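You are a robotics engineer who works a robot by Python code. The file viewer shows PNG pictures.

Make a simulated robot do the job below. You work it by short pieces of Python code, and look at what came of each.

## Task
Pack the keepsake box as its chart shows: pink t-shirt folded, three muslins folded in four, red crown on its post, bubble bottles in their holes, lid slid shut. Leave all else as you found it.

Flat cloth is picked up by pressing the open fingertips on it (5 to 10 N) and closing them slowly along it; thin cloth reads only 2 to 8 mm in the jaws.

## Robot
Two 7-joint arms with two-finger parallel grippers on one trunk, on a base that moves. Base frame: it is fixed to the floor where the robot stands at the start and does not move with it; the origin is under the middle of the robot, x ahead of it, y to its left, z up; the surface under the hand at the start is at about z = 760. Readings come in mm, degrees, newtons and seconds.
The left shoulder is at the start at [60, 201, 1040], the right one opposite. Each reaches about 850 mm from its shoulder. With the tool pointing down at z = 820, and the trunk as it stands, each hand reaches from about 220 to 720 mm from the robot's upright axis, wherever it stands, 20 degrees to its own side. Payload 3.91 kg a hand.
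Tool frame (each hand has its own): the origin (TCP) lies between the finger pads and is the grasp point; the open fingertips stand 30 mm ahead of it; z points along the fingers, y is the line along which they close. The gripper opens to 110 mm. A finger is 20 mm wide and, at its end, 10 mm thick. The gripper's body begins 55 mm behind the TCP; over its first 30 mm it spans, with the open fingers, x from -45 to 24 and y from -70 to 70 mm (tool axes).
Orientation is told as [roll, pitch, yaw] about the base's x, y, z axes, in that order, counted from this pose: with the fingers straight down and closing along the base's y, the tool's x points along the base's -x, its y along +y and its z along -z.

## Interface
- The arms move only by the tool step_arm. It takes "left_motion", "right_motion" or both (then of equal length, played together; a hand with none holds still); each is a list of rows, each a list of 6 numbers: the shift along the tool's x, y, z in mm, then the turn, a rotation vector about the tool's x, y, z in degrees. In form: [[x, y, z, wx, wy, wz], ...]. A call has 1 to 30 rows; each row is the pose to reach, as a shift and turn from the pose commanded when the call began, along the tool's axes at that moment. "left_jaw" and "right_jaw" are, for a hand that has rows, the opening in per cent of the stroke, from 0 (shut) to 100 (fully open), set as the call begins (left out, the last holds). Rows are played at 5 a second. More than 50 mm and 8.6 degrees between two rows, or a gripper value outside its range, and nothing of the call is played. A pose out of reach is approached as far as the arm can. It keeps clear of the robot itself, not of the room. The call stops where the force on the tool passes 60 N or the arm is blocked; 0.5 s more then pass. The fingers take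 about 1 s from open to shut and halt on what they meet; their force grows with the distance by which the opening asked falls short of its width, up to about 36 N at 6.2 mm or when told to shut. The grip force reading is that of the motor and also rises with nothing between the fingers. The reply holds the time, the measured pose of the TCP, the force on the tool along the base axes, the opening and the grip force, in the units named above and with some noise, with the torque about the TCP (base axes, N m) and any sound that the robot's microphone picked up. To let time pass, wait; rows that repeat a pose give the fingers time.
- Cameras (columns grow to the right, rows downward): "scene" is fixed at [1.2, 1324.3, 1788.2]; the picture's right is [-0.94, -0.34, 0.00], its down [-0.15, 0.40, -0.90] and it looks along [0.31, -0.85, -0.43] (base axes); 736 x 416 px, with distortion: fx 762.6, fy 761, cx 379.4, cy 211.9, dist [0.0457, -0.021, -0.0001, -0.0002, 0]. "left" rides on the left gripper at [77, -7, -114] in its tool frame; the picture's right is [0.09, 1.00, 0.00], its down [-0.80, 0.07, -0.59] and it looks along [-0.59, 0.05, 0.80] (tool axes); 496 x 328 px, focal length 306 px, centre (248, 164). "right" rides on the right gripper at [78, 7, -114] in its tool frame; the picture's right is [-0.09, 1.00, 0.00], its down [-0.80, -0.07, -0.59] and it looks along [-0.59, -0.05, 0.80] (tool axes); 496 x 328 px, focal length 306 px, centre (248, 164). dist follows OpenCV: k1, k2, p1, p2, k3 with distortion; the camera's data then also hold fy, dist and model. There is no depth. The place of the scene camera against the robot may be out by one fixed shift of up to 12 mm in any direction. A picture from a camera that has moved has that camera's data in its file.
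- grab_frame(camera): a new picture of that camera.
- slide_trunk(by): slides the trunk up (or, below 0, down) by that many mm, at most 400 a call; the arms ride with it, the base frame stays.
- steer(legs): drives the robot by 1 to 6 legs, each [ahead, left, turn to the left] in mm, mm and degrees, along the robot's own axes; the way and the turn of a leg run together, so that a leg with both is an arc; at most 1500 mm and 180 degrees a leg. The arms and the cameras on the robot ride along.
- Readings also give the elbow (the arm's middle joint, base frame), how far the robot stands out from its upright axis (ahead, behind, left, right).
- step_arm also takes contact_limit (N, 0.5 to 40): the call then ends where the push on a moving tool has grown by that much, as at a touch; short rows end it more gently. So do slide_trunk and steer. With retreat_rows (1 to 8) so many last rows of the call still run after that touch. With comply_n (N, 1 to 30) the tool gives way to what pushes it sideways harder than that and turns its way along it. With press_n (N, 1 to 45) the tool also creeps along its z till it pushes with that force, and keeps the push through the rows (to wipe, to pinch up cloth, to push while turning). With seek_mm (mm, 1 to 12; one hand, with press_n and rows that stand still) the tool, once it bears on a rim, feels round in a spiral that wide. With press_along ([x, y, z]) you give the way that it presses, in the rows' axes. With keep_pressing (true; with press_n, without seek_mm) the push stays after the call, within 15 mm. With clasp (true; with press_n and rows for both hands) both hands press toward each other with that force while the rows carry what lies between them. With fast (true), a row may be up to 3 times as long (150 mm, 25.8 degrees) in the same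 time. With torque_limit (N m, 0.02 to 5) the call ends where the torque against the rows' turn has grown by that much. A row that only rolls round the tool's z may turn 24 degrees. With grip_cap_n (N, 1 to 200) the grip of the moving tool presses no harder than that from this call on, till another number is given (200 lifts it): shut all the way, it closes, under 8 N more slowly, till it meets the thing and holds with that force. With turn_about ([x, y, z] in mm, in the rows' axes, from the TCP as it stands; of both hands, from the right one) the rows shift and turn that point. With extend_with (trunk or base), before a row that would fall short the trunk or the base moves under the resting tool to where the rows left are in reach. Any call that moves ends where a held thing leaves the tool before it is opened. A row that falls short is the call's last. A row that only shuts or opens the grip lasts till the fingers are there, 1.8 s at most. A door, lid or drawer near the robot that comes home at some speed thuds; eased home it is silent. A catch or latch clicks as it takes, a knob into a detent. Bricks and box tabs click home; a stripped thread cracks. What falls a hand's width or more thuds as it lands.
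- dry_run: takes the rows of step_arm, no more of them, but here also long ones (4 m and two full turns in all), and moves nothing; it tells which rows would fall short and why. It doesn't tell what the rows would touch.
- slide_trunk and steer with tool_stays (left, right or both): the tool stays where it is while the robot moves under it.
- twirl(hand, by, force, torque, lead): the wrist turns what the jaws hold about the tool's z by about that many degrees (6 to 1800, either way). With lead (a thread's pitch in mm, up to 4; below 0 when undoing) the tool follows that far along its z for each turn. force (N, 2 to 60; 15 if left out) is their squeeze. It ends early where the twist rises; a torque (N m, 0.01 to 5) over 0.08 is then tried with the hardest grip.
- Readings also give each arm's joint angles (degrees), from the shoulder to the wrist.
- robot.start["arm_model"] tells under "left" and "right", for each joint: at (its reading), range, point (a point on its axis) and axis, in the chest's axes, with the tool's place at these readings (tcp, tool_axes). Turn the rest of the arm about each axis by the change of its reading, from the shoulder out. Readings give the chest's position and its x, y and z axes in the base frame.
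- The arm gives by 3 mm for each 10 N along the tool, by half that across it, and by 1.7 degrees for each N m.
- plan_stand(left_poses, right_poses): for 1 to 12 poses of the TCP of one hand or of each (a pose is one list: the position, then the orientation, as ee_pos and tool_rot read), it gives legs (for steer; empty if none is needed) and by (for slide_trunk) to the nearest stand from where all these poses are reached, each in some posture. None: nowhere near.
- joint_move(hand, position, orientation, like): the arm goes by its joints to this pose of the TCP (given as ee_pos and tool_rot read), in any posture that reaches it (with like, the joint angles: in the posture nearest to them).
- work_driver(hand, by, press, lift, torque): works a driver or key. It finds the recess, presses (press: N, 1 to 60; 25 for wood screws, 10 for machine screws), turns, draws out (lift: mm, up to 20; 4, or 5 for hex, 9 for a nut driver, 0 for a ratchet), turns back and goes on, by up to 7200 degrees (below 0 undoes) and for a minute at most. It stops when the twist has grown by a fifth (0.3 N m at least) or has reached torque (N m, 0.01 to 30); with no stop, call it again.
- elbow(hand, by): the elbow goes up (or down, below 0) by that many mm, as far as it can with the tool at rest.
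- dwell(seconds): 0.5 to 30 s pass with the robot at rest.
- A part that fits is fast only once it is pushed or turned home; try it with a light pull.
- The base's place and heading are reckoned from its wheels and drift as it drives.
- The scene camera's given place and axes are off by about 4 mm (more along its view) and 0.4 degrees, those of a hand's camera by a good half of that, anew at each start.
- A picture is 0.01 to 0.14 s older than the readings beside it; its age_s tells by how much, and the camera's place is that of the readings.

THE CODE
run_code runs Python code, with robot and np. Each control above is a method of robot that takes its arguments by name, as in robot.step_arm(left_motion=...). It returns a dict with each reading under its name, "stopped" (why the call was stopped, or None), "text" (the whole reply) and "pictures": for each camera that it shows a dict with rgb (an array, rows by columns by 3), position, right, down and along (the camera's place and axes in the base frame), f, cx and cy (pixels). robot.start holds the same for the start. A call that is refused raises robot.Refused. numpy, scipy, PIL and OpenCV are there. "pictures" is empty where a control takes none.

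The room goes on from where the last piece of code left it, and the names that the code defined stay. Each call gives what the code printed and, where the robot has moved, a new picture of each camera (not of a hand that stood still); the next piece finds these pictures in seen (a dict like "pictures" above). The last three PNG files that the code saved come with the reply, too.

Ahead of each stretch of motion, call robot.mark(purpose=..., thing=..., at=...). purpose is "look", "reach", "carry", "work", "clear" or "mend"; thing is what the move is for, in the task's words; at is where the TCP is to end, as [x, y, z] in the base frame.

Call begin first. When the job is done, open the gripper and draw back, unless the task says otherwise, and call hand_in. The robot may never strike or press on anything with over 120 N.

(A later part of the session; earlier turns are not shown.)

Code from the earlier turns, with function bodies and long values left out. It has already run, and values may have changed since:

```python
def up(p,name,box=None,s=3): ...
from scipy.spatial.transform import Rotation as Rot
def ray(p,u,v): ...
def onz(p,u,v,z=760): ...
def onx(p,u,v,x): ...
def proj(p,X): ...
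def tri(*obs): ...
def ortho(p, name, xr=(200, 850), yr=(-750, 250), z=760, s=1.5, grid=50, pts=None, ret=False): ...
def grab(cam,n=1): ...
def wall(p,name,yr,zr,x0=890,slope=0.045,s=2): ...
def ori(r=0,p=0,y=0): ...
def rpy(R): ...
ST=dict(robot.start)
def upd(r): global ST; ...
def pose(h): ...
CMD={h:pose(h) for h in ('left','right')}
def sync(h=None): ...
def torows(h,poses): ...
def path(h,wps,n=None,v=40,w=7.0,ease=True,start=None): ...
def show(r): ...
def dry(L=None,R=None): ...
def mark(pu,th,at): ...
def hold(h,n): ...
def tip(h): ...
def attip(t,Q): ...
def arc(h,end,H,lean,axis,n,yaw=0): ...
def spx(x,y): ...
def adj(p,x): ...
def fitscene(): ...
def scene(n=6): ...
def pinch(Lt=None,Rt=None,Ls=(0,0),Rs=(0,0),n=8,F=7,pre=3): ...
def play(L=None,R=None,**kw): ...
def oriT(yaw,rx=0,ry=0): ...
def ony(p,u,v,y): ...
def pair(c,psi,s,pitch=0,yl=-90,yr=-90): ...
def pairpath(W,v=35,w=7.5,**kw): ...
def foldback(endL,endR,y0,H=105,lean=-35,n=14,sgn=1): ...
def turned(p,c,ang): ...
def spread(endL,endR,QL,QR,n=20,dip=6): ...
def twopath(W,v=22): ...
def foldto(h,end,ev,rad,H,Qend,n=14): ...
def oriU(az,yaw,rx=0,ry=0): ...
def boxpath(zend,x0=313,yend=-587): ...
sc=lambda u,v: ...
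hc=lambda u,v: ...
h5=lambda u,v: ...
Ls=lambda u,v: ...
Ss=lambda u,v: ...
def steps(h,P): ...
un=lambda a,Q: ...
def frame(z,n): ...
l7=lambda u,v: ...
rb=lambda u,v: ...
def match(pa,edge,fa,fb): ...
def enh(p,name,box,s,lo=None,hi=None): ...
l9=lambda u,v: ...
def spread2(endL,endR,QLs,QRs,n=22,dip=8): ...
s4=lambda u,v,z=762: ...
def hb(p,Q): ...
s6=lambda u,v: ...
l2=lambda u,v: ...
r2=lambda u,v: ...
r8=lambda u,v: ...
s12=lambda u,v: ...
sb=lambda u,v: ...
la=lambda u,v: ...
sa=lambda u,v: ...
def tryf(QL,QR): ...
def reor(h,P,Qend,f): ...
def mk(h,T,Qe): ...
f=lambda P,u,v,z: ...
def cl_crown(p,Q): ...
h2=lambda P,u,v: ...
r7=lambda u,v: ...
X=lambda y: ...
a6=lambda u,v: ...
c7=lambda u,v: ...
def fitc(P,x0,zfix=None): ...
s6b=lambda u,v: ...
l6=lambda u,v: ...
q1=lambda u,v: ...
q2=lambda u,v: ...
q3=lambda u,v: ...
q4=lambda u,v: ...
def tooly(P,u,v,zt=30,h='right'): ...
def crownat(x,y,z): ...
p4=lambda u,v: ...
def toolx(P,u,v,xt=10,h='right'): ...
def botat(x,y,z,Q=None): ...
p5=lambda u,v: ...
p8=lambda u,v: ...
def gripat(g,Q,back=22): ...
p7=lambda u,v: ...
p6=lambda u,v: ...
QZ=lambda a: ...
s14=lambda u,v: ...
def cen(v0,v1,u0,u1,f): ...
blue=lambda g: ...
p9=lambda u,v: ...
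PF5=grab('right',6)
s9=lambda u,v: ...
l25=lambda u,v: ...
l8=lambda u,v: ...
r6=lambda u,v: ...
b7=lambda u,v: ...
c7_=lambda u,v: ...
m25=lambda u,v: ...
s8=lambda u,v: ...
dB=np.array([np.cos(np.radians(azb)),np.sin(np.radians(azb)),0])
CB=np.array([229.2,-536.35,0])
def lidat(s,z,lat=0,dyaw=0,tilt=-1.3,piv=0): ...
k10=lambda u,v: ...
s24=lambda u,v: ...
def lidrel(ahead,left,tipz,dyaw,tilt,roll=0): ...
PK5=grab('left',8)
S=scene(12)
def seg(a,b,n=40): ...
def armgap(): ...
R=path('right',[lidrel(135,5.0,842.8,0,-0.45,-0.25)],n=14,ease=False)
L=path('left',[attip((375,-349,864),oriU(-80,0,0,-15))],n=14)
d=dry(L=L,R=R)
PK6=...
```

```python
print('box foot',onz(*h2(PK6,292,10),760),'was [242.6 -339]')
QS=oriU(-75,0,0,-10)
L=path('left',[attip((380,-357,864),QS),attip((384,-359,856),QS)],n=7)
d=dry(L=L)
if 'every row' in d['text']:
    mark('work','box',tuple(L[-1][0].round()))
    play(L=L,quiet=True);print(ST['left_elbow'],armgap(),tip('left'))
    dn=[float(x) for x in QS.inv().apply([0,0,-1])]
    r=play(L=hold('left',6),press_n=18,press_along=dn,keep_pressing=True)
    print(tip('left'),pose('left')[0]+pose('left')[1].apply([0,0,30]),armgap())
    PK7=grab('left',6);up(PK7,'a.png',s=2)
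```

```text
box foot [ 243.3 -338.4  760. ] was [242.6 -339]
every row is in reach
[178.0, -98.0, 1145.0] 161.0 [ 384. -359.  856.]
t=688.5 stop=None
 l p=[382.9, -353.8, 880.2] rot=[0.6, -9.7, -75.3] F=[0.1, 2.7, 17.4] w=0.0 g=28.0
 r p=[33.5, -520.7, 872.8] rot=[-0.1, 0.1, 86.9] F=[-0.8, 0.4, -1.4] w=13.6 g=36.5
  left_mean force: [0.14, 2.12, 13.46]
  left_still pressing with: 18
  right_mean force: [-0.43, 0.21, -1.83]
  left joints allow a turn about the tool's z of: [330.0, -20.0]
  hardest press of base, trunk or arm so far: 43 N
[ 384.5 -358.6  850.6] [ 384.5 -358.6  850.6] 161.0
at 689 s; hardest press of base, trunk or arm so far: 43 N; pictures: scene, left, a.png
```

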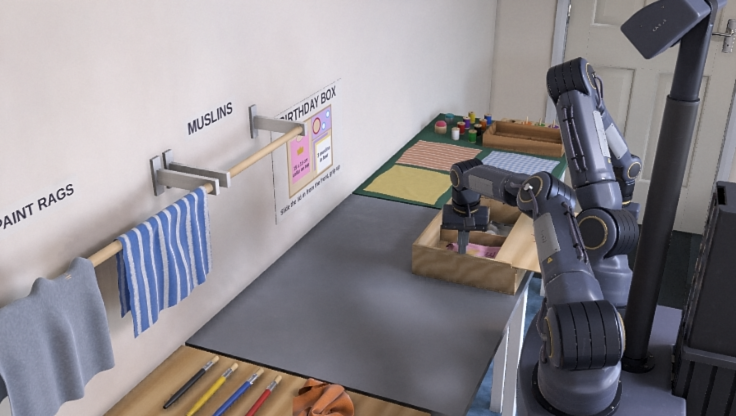

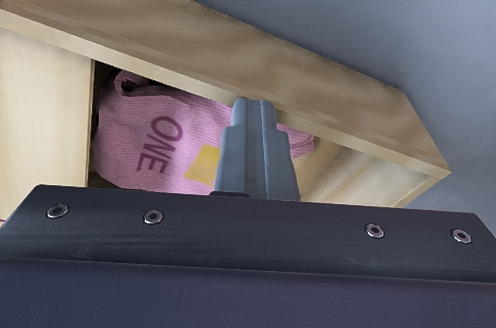

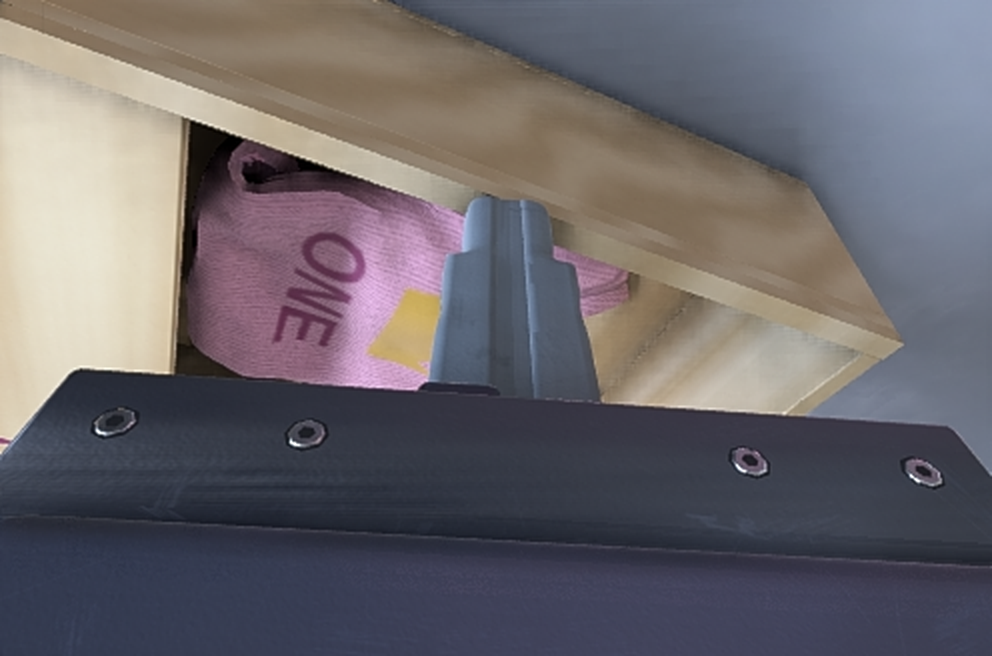

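```python
mark('work','lid',(238,-532,873))
R=path('right',[(CMD['right'][0]+80*dB,None)],n=16,ease=False)
d=dry(R=R)
if 'every row' in d['text']:
    r=play(R=R,contact_limit=8,comply_n=2);print(ST['right_torque'],ST['left_elbow'],ST['right_elbow'],armgap())
    PK8=grab('left',6);up(PK8,'a.png',s=2);print('box corner',onz(*h2(PK7,902,346),851),onz(*h2(PK8,902,346),851))
```

```text
every row is in reach
t=692.1 stop=None
 l p=[382.8, -353.9, 880.2] rot=[0.5, -9.7, -75.3] F=[-0.1, 3.5, 17.4] w=0.0 g=28.0
 r p=[113.2, -524.2, 872.9] rot=[-0.3, 0.8, 86.7] F=[-0.8, -0.8, -3.0] w=13.6 g=36.0
  left_still pressing with: 18
  right joints allow a turn about the tool's z of: [160.0, -170.0]
  hardest press of base, trunk or arm so far: 43 N
[0.03, 0.21, -0.06] [179.0, -99.0, 1141.0] [226.0, -332.0, 1304.0] 143.0
box corner [ 515.8 -353.1  851. ] [ 515.7 -353.1  851. ]
at 692 s; hardest press of base, trunk or arm so far: 43 N; pictures: scene, right, a.png
```

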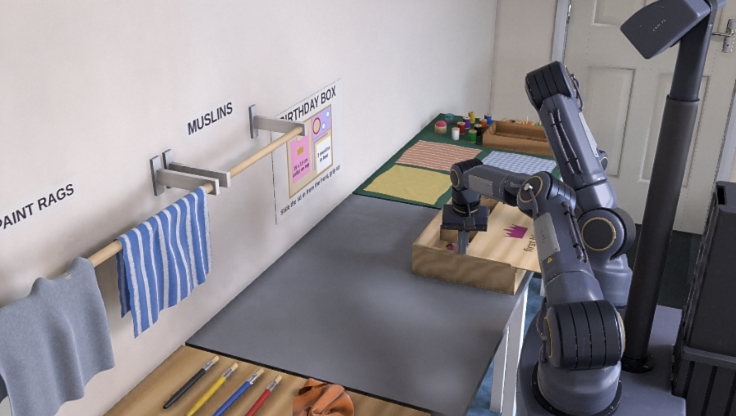

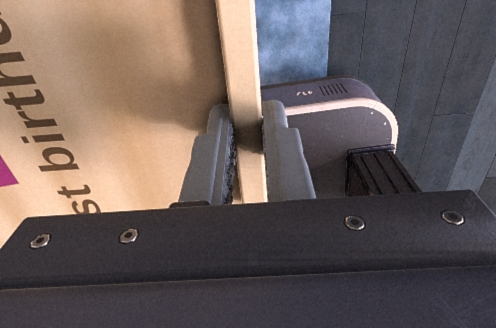

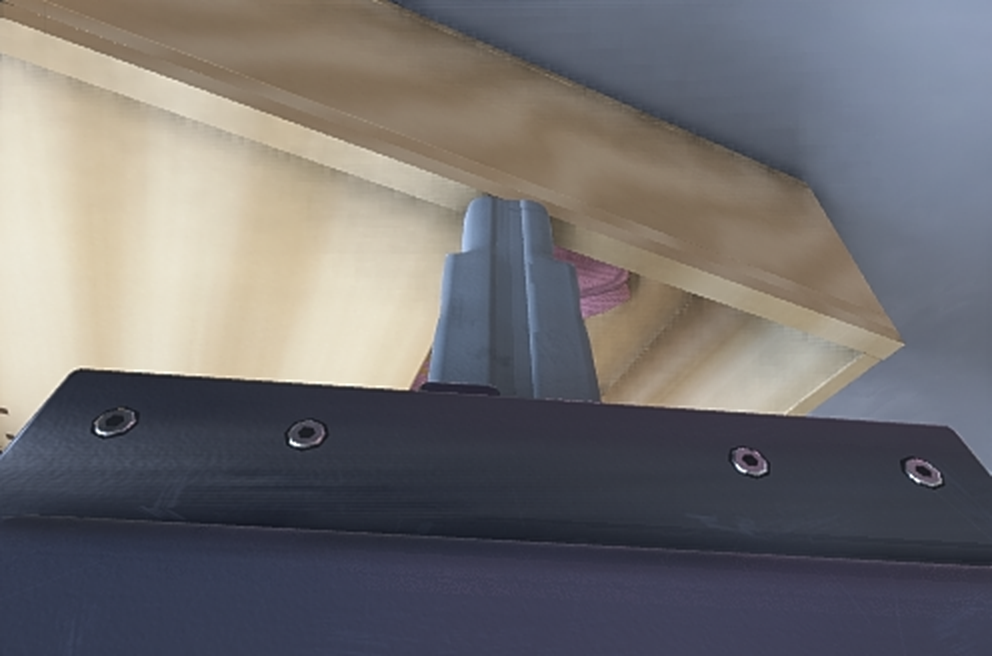

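```python
def gap2(eL,wL,eR,wR):
    a=np.vstack([seg(np.array([60,201,1040.]),np.array(eL,float)),seg(np.array(eL,float),np.array(wL,float))]);b=np.vstack([seg(np.array([60,-201,1040.]),np.array(eR,float)),seg(np.array(eR,float),np.array(wR,float))])
    return np.linalg.norm(a[:,None]-b[None],axis=2).min().round()
p,Q=pose('left');wL=p-Q.apply([0,0,205]);sh=np.array([60,201,1040.]);ax=(wL-sh)/np.linalg.norm(wL-sh);e0=np.array(ST['left_elbow'])
for a in (-40,-20,0,20,40,60):
    e=sh+Rot.from_rotvec(ax*a,degrees=True).apply(e0-sh);print(a,e.round(),gap2(e,wL,(275,-290,1285),(236,-532,1078)))
print(ST['left_joint angles'],ST['right_joint angles'])
```

```text
-40 [ 232.  -66. 1156.] 144.0
-20 [ 204.  -83. 1154.] 128.0
0 [ 179.  -99. 1141.] 113.0
20 [ 159. -113. 1119.] 102.0
40 [ 148. -122. 1089.] 98.0
60 [ 146. -126. 1057.] 103.0
[-69.4, 91.5, -45.0, 36.7, -138.0, -69.5, 149.7] [11.1, 30.1, -82.3, 119.6, -135.3, -41.4, -23.8]
at 692 s; hardest press of base, trunk or arm so far: 43 N; pictures: none, as the robot has not moved
```

```python
mark('work','lid',tuple(pose('right')[0]))
r=robot.elbow(hand='right',by=30);upd(r);print(r['text']);print(armgap())
```

```text
clock: 693.3
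left_ee_pos: [382.8, -353.9, 880.2]
left_tool_rot: [0.6, -9.8, -75.3]
left_contact_force: [-0.3, 2.7, 17.9]
left_still pressing with: 18
left_torque: [0.29, 0.11, -0.02]
left_grip_width: 0.0
left_grasp_force: 27.9
left_joint angles: [-69.4, 91.5, -45.0, 36.6, -138.0, -69.5, 149.7]
left_elbow: [179.0, -99.0, 1141.0]
right_ee_pos: [113.1, -524.5, 872.9]
right_tool_rot: [-0.2, 0.9, 86.8]
right_contact_force: [-0.5, -0.2, -2.8]
right_torque: [0.12, 0.17, 0.0]
right_grip_width: 13.6
right_grasp_force: 36.2
right_joint angles: [20.7, 17.1, -64.2, 119.6, -158.8, -33.3, -3.5]
right_elbow: [153.0, -345.0, 1332.0]
trunk travel left (down, up): [-485.0, 105.0]
robot x, y, heading: [0.0, 1.4, -0.1]
stands out: [440.0, 290.0, 290.0, 630.0]
chest position: [-16.8, -1.4, 1042.7]
chest axes: [[0.9999, 0.0001, 0.0162], [-0.0001, 1.0, 0.0013], [-0.0162, -0.0013, 0.9999]]
hardest press of base, trunk or arm so far: 43 N
164.0
at 693 s; hardest press of base, trunk or arm so far: 43 N; pictures: scene
```

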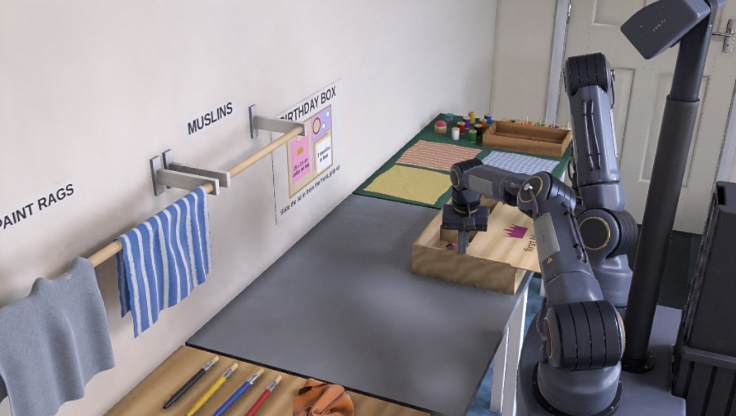

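```python
mark('work','lid',(238,-532,873))
R=path('right',[(CMD['right'][0]+65*dB,None)],n=13,ease=False)
d=dry(R=R)
if 'every row' in d['text']:
    r=play(R=R,contact_limit=6);print(ST['right_torque'],ST['right_elbow'],armgap(),ST['right_joint angles'])
    PK8=grab('left',6);up(PK8,'a.png',s=2)
```

```text
every row is in reach
t=696.1 stop=stopped in row 11 (right hand): the force on the tool changed by as much as was asked; the commanded pose now lies on the row's line, as far along as the tool got
 l p=[382.8, -353.9, 880.2] rot=[0.5, -9.7, -75.3] F=[0.0, 2.6, 16.5] w=0.0 g=28.0
 r p=[159.5, -526.6, 873.1] rot=[-0.3, 0.9, 86.6] F=[-0.4, 0.1, -2.4] w=13.6 g=36.1
  left_still pressing with: 18
  right joints allow a turn about the tool's z of: [140.0, -170.0]
  hardest press of base, trunk or arm so far: 43 N
  stopped in row 11 (right hand): the force on the tool changed by as much as was asked; the commanded pose now lies on the row's line, as far along as the tool got
[-0.22, 0.22, -0.04] [225.0, -323.0, 1310.0] 141.0 [7.8, 29.5, -76.6, 116.6, -141.8, -39.7, -10.1]
at 696 s; hardest press of base, trunk or arm so far: 43 N; pictures: scene, right, a.png
```

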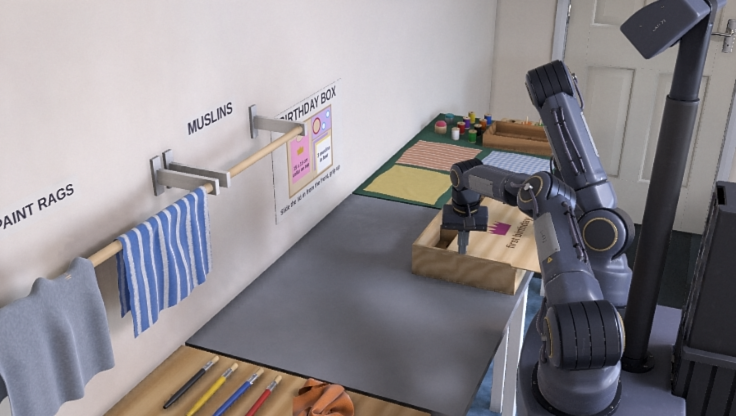

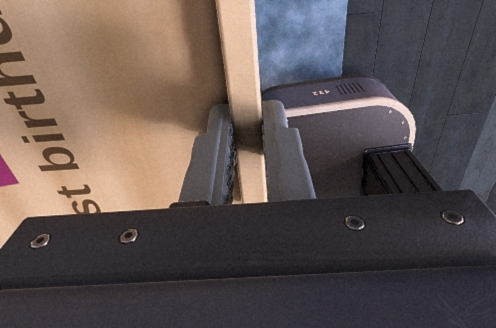

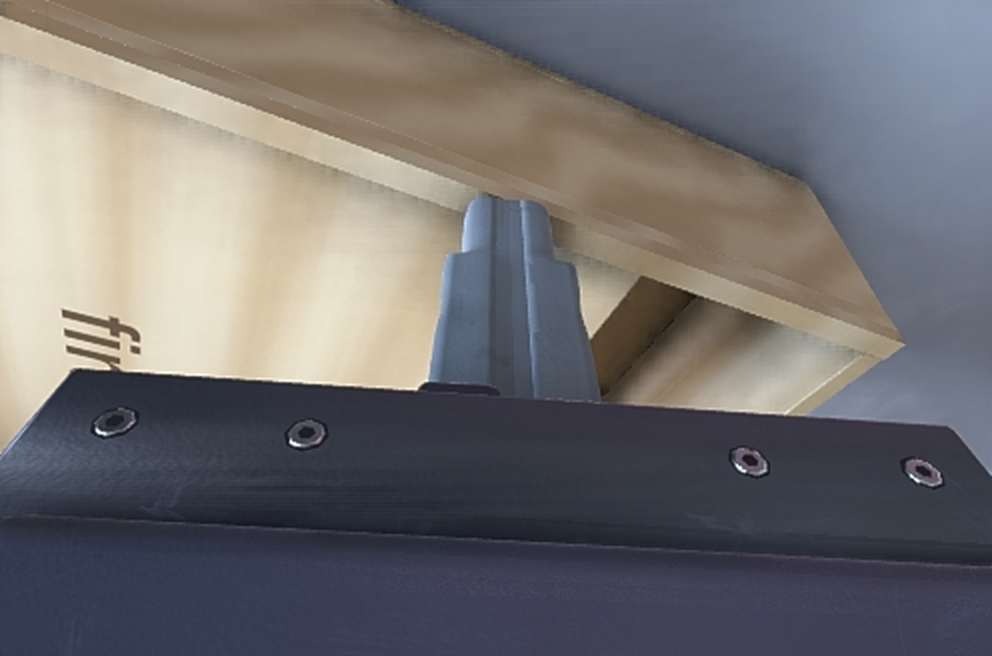

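```python
S=scene(16);up(S,'b.png',(425,180,535,270),10)
print(ST['text'])
```

```text
clock: 696.1
left_ee_pos: [382.8, -353.9, 880.2]
left_tool_rot: [0.5, -9.7, -75.3]
left_contact_force: [0.0, 2.6, 16.5]
left_still pressing with: 18
left_torque: [0.26, 0.11, -0.02]
left_grip_width: 0.0
left_grasp_force: 28.0
left_joint angles: [-69.4, 91.5, -45.0, 36.8, -137.9, -69.5, 149.7]
left_elbow: [179.0, -99.0, 1141.0]
right_ee_pos: [159.5, -526.6, 873.1]
right_tool_rot: [-0.3, 0.9, 86.6]
right_contact_force: [-0.4, 0.1, -2.4]
right_torque: [-0.22, 0.22, -0.04]
right_grip_width: 13.6
right_grasp_force: 36.1
right_joint angles: [7.8, 29.5, -76.6, 116.6, -141.8, -39.7, -10.1]
right_elbow: [225.0, -323.0, 1310.0]
right joints allow a turn about the tool's z of: [140.0, -170.0]
trunk travel left (down, up): [-485.0, 105.0]
robot x, y, heading: [0.0, 1.4, -0.1]
stands out: [440.0, 290.0, 290.0, 630.0]
chest position: [-16.5, -1.5, 1043.1]
chest axes: [[0.9999, 0.0001, 0.0159], [-0.0001, 1.0, 0.0014], [-0.0159, -0.0014, 0.9999]]
hardest press of base, trunk or arm so far: 43 N
stopped in row 11 (right hand): the force on the tool changed by as much as was asked; the commanded pose now lies on the row's line, as far along as the tool got
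at 696 s; hardest press of base, trunk or arm so far: 43 N; pictures: b.png
```

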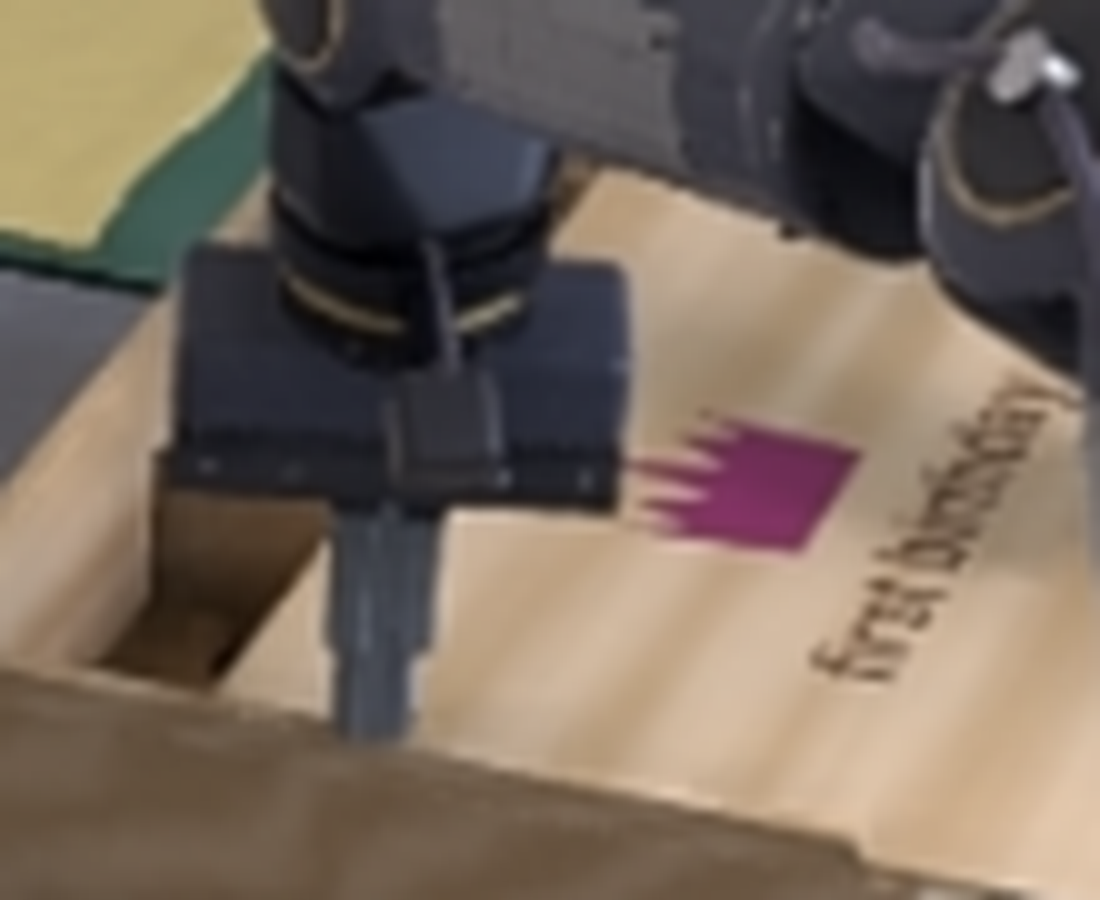

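```python
up(PF5,'a.png',(295,20,475,145),6)
def oncyl(P,u,v,c,Rr):
    o=np.array(P['position']);d=onx(P,u,v,600)-o;d/=np.linalg.norm(d[:2]);f=o[:2]-c;b=f@d[:2];disc=b*b-(f@f-Rr*Rr)
    if disc<0: return None
    return [(o+t*d).round(1) for t in (-b-np.sqrt(disc),-b+np.sqrt(disc))]
for u,v in ((720,201),(850,181),(685,268),(770,262),(865,237)): print((u,v),oncyl(*h2(PF5,u,v),np.array([442.,-604]),35))
print('groove floor edge',[ony(*h2(PF5,u,v),y).round(1) for u,v,y in ((10,272,-726.5),(200,306,-729.5),(330,333,-733))])
print('divider top',onx(*h2(PF5,600,125),393))
```

```text
(720, 201) [array([ 407.6, -610.6,  830.8]), array([ 476.2, -611.7,  808.8])]
(850, 181) [array([ 411. , -587.8,  830.5]), array([ 466.3, -578.8,  813.2])]
(685, 268) [array([ 410.2, -618.7,  842.3]), array([ 471. , -623.6,  828.9])]
(770, 262) [array([ 407. , -603.3,  844.4]), array([ 476.8, -600.3,  829.6])]
(865, 237) [array([ 411.5, -586.8,  841.4]), array([ 465. , -577.6,  829.2])]
groove floor edge [array([ 348.3, -726.5,  838.5]), array([ 391.1, -729.5,  837.8]), array([ 444.7, -733. ,  838.3])]
divider top [ 393.  -629.5  816.5]
at 696 s; hardest press of base, trunk or arm so far: 43 N; pictures: a.png
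```

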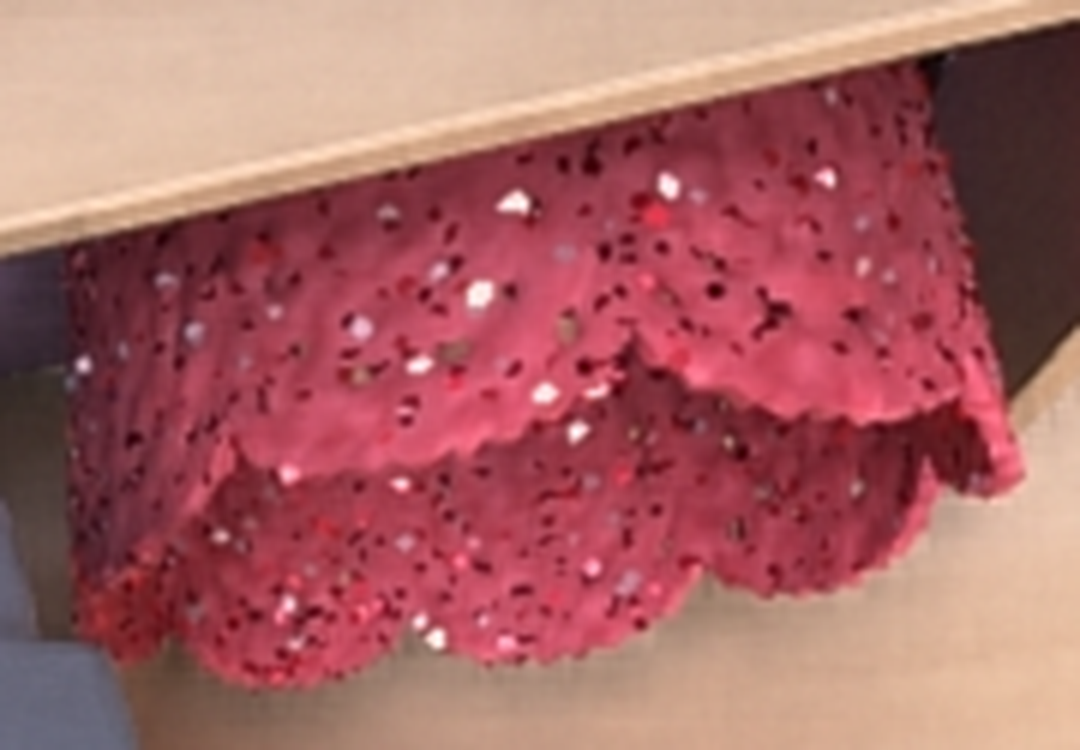

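```python
r=robot.elbow(hand='left',by=15);upd(r);print(ST['left_elbow'],ST['left_joint angles'],ST['left_contact_force'],armgap(),'still pressing' in r['text'])
R=path('right',[(CMD['right'][0]+45*dB,None)],n=9,ease=False)
d=dry(R=R)
if 'every row' in d['text']:
    r=play(R=R,contact_limit=8,comply_n=2);print(ST['right_torque'],ST['right_elbow'],armgap())
    PK8=grab('left',6);up(PK8,'a.png',s=2)
```

```text
[192.0, -90.0, 1150.0] [-67.1, 89.6, -35.4, 36.7, -148.6, -67.5, 152.5] [-0.8, 3.6, 17.6] 151.0 False
every row is in reach
t=699.1 stop=None
 l p=[382.7, -354.0, 880.2] rot=[0.6, -9.7, -75.4] F=[0.2, 3.6, 16.6] w=0.0 g=28.1
 r p=[203.8, -529.8, 873.1] rot=[0.0, -1.4, 86.3] F=[-2.1, -3.0, -1.1] w=13.6 g=36.2
  right joints allow a turn about the tool's z of: [110.0, -180.0]
  hardest press of base, trunk or arm so far: 43 N
[-0.12, 0.1, 0.03] [251.0, -316.0, 1295.0] 139.0
at 699 s; hardest press of base, trunk or arm so far: 43 N; pictures: scene, right, a.png
```

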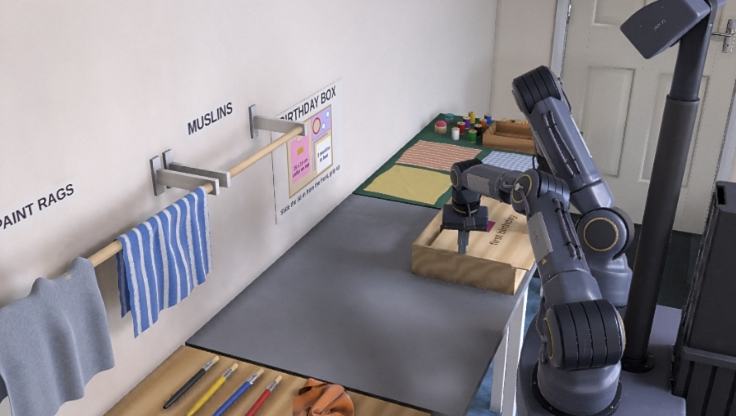

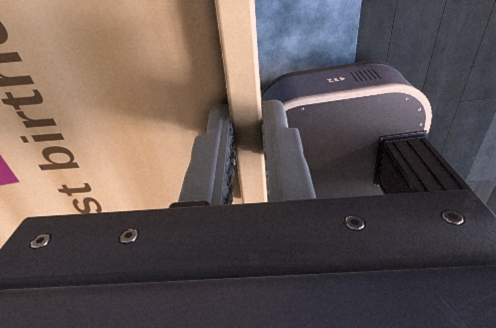

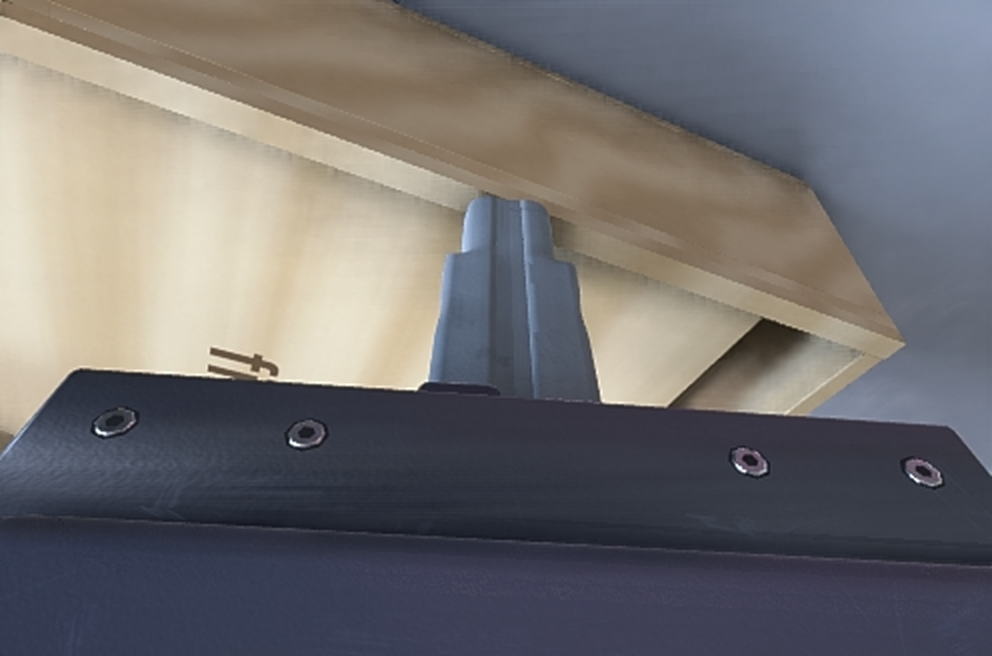

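```python
R=path('right',[(CMD['right'][0]+42*dB+np.array([0,-0.5,0]),None)],n=14,ease=False)
d=dry(R=R)
if 'every row' in d['text']:
    r=play(R=R,contact_limit=10,comply_n=3);print(r['text']);print(armgap())
    PK8=grab('left',6);up(PK8,'a.png',s=2);PR=grab('right',6);up(PR,'c.png',s=2)
```

```text
every row is in reach
t=702.3 stop=stopped in row 14 (right hand): the force on the tool changed by as much as was asked; the commanded pose now lies on the row's line, as far along as the tool got
 l p=[384.5, -354.0, 880.3] rot=[0.4, -9.6, -75.2] F=[0.6, -0.5, 1.0] w=0.0 g=27.6
 r p=[239.3, -532.7, 873.0] rot=[-0.1, -2.3, 86.8] F=[-0.1, -2.5, -2.0] w=13.6 g=36.5
  right joints allow a turn about the tool's z of: [90.0, -190.0]
  hardest press of base, trunk or arm so far: 43 N
  stopped in row 14 (right hand): the force on the tool changed by as much as was asked; the commanded pose now lies on the row's line, as far along as the tool got
clock: 702.3
left_ee_pos: [384.5, -354.0, 880.3]
left_tool_rot: [0.4, -9.6, -75.2]
left_contact_force: [0.6, -0.5, 1.0]
left_torque: [0.06, 0.01, 0.0]
left_grip_width: 0.0
left_grasp_force: 27.6
left_joint angles: [-67.0, 89.4, -35.5, 36.7, -148.4, -67.7, 152.5]
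left_elbow: [192.0, -90.0, 1151.0]
right_ee_pos: [239.3, -532.7, 873.0]
right_tool_rot: [-0.1, -2.3, 86.8]
right_contact_force: [-0.1, -2.5, -2.0]
right_torque: [0.15, 0.24, -0.06]
right_grip_width: 13.6
right_grasp_force: 36.5
right_joint angles: [5.0, 37.7, -73.6, 106.4, -140.2, -49.2, 0.8]
right_elbow: [266.0, -310.0, 1286.0]
right joints allow a turn about the tool's z of: [90.0, -190.0]
trunk travel left (down, up): [-485.0, 105.0]
robot x, y, heading: [0.1, 1.3, -0.1]
stands out: [440.0, 290.0, 290.0, 640.0]
chest position: [-15.3, -2.7, 1042.9]
chest axes: [[0.9999, 0.0003, 0.0148], [-0.0004, 1.0, 0.0025], [-0.0148, -0.0025, 0.9999]]
hardest press of base, trunk or arm so far: 43 N
stopped in row 14 (right hand): the force on the tool changed by as much as was asked; the commanded pose now lies on the row's line, as far along as the tool got
131.0
at 702 s; hardest press of base, trunk or arm so far: 43 N; pictures: scene, right, a.png, c.png
```

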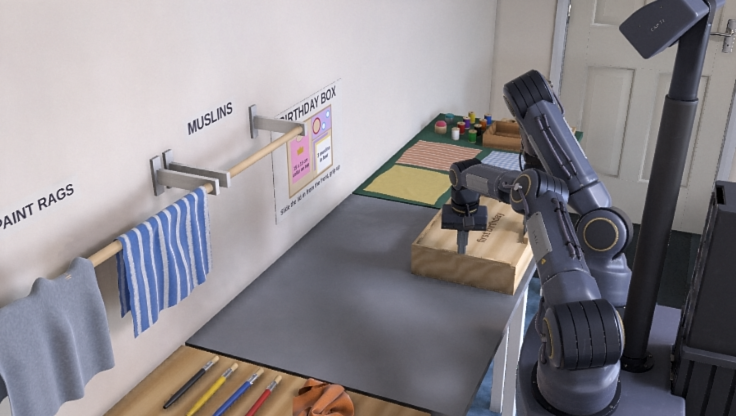

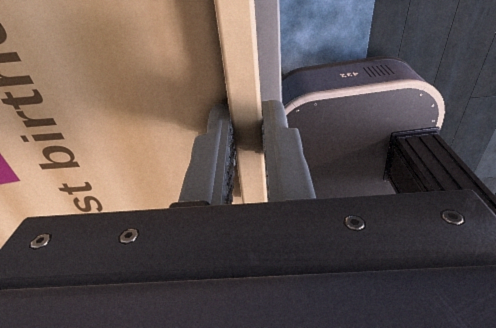

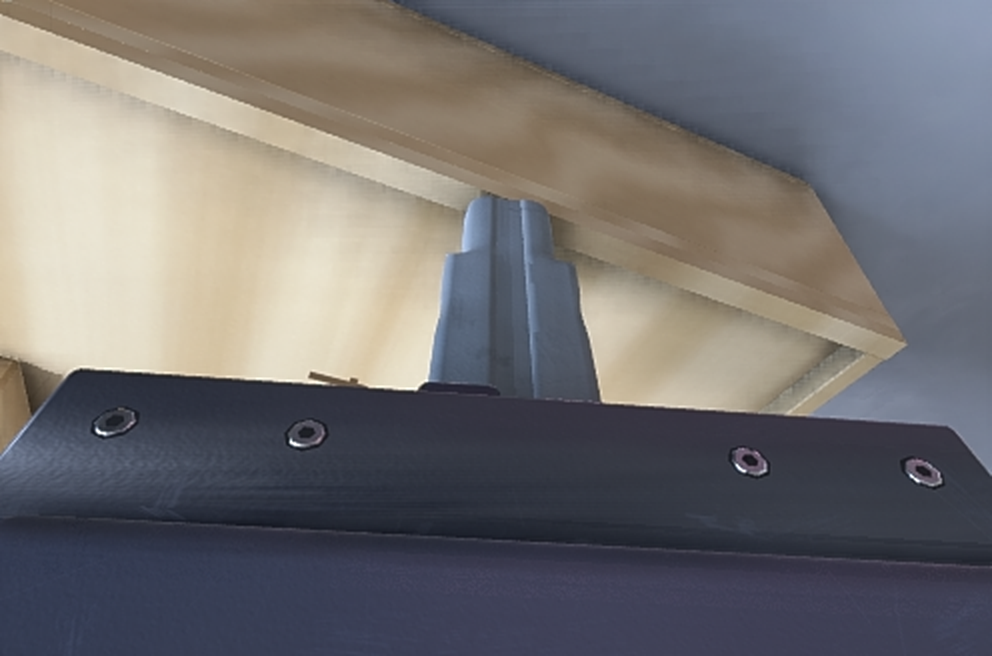

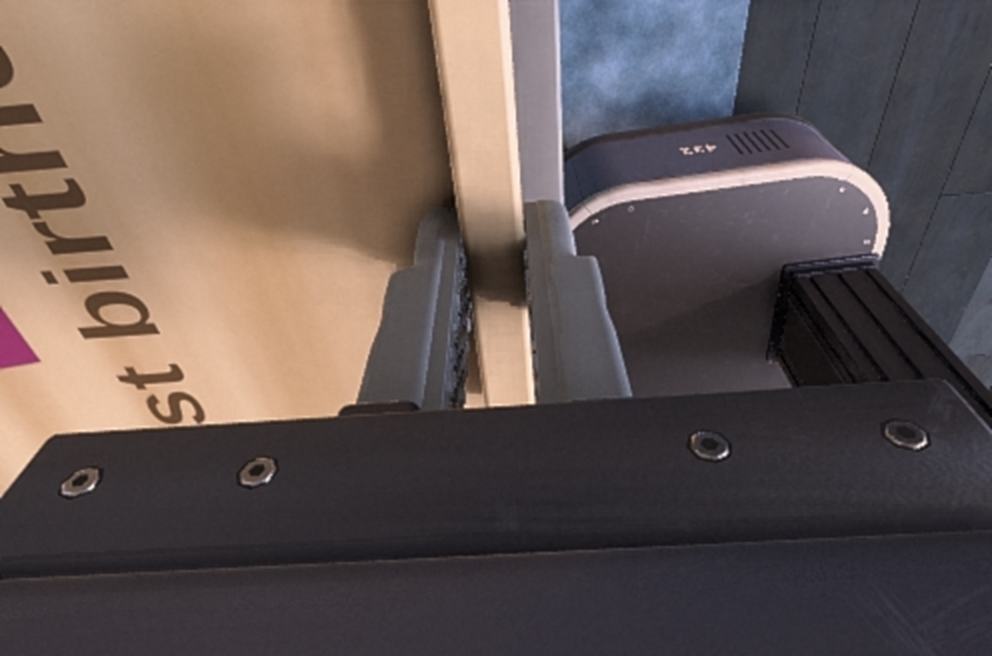

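```python
up(PK8,'a.png',(370,140,470,215),11)
for nm,u,v,z in (('lid edge',838,345,842),('lid edge',768,408,842),('wall top inner',866,353,850),('wall top inner',790,413,850),('outer corner',906,345,850)):
    q=onz(*h2(PK8,u,v),z);print(nm,q.round(1),round((q-CB)@dB,1))
```

```text
lid edge [ 508.3 -366.   842. ] 269.4
lid edge [ 508.8 -402.9  842. ] 271.9
wall top inner [ 510.1 -360.   850. ] 270.9
wall top inner [ 508.8 -394.5  850. ] 271.5
outer corner [ 518.9 -352.8  850. ] 279.3
at 702 s; hardest press of base, trunk or arm so far: 43 N; pictures: a.png
```

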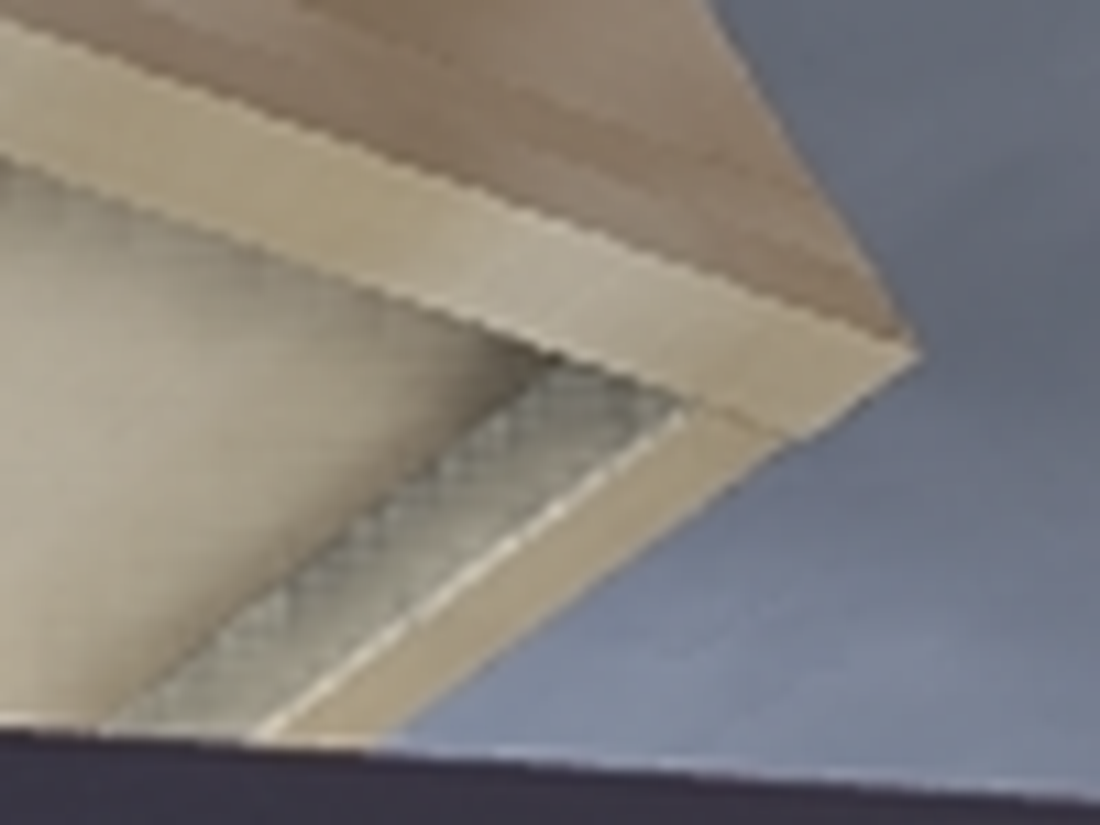

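```python
sync('left');sync('right')
tl_=tip('left');tr_=tip('right');QLc=CMD['left'][1];QRc=CMD['right'][1]
L=path('left',[attip(tl_+[0,4,25],QLc),attip((380,-290,925),oriU(-66,0,0,-12))],n=7)
R=hold('right',3)+path('right',[attip(tr_+[0,0,30],QRc)],n=4)
mark('clear','lid',tuple(R[-1][0].round()))
d=dry(L=L,R=R)
if 'every row' in d['text']:
    play(L=L,R=R,rj=32);print(armgap())
    PK9=grab('left',6);up(PK9,'a.png',s=2)
    L=path('left',[attip((390,-60,965),oriU(-45,0,0,-8)),attip((400,100,975),oriU(-30,0,0,-5))],v=36)
    R=path('right',[attip(tr_+[5,0,90],oriT(84)),attip((270,-540,985),oriT(75))],n=len(L))
    d=dry(L=L,R=R)
    if 'every row' in d['text']:
        mark('clear','lid',tuple(R[-1][0].round()))
        play(L=L,R=R,lj=80,rj=80)
        PR=grab('right',6);up(PR,'c.png',s=2);S=scene(12);up(S,'b.png',(395,170,575,310),7)
```

```text
every row is in reach
t=704.9 stop=None
 l p=[376.0, -284.1, 953.5] rot=[0.2, -12.1, -66.4] F=[0.0, -0.2, 0.2] w=0.0 g=28.0
 r p=[237.7, -532.8, 901.9] rot=[0.3, -2.2, 86.7] F=[-0.3, 0.2, -0.6] w=35.4 g=0.0
  left joints allow a turn about the tool's z of: [330.0, -30.0]
  right joints allow a turn about the tool's z of: [70.0, -190.0]
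  hardest press of base, trunk or arm so far: 43 N
120.0
every row is in reach
t=707.8 stop=None
 l p=[396.4, 100.5, 1003.5] rot=[-0.1, -5.3, -30.1] F=[-0.1, -0.3, -0.2] w=88.1 g=0.0
 r p=[268.5, -539.6, 1013.2] rot=[0.1, -0.1, 75.1] F=[-0.3, 0.1, -0.6] w=88.4 g=0.0
  left joints allow a turn about the tool's z of: [320.0, -60.0]
  right joints allow a turn about the tool's z of: [180.0, -200.0]
  hardest press of base, trunk or arm so far: 43 N
at 708 s; hardest press of base, trunk or arm so far: 43 N; pictures: scene, right, left, a.png, c.png, b.png
```

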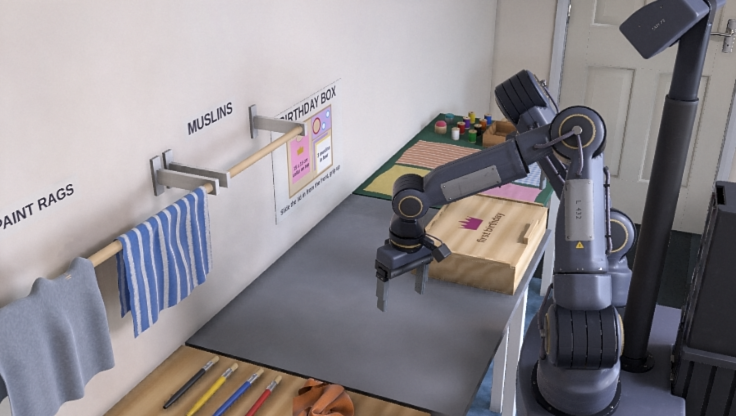

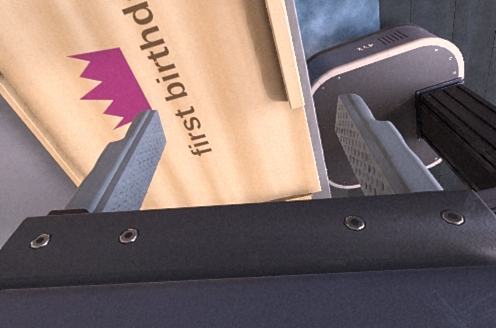

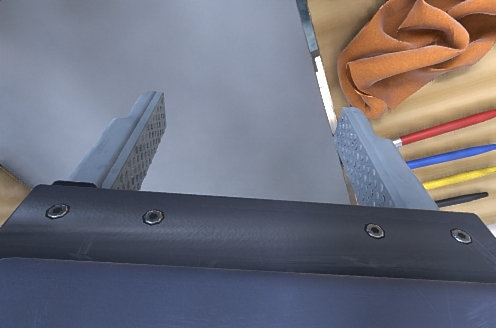

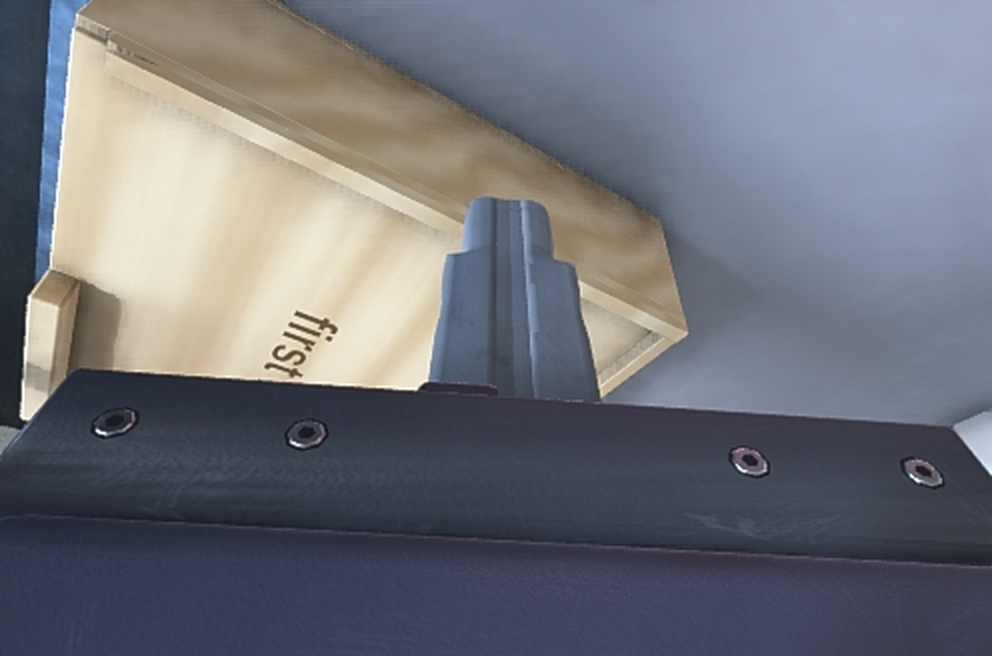

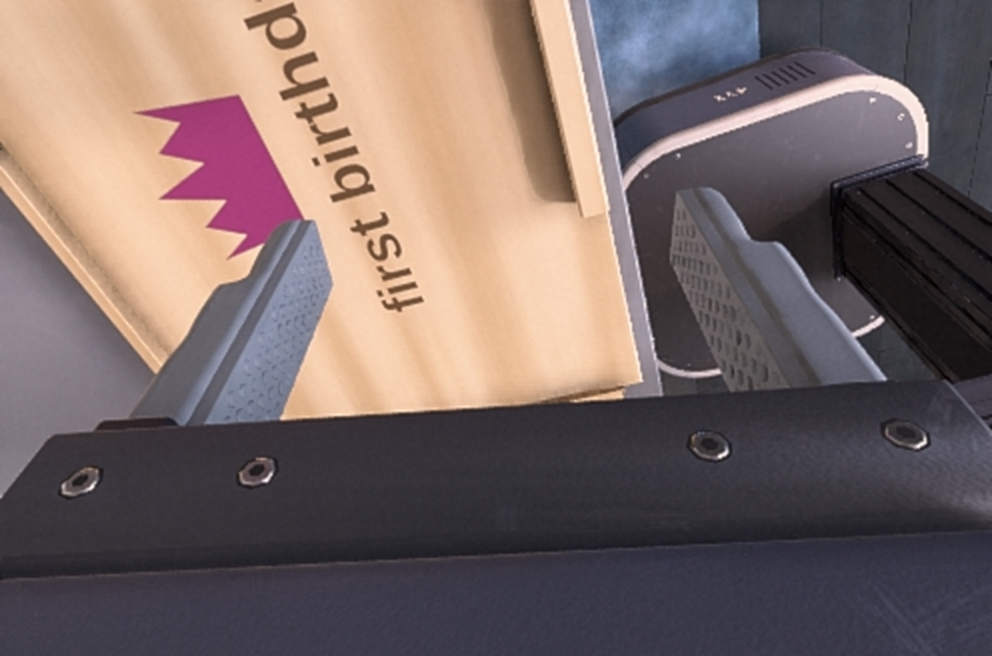

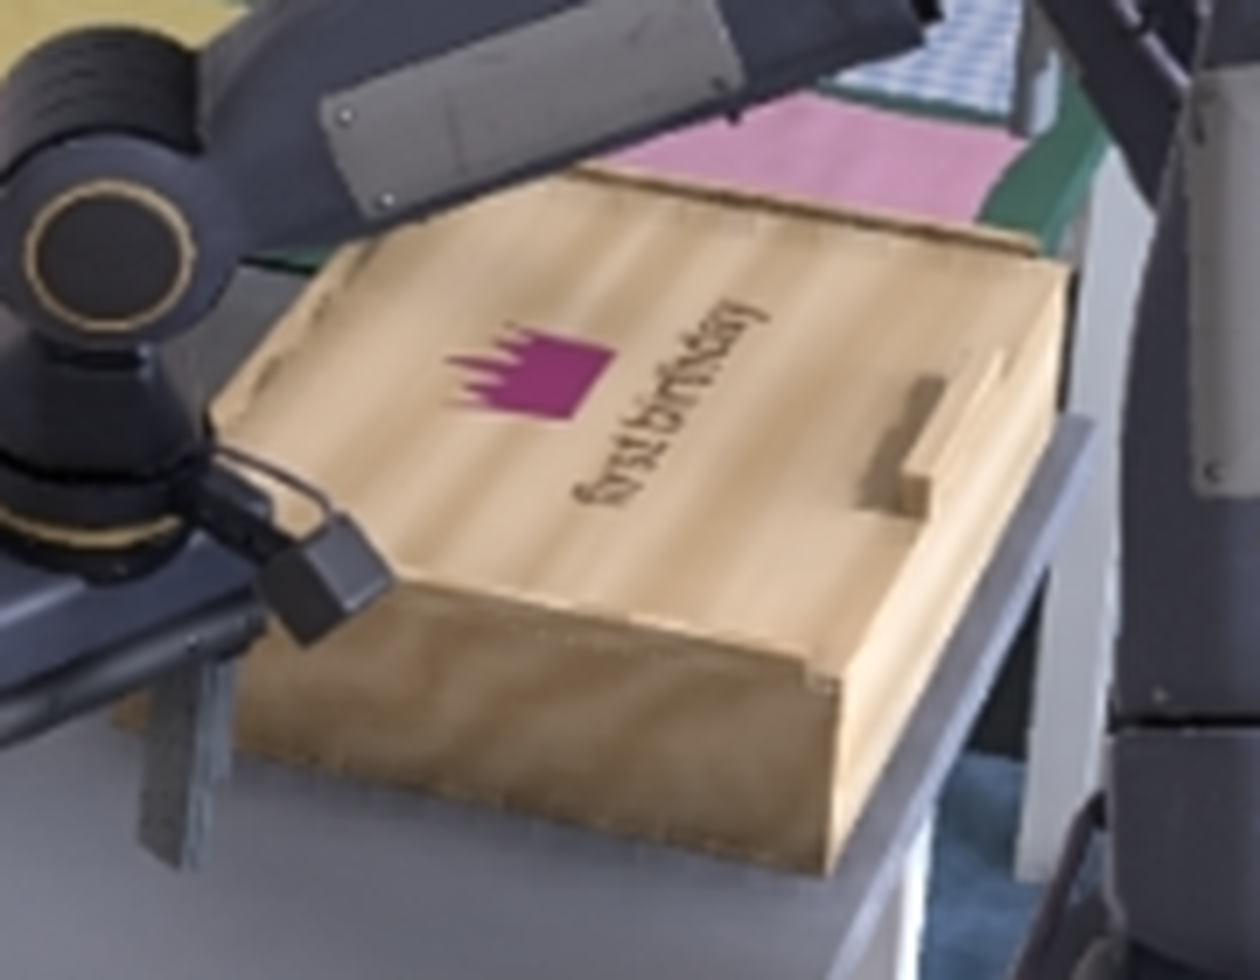

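Request:
hand_in()

```text
Handed in.
```

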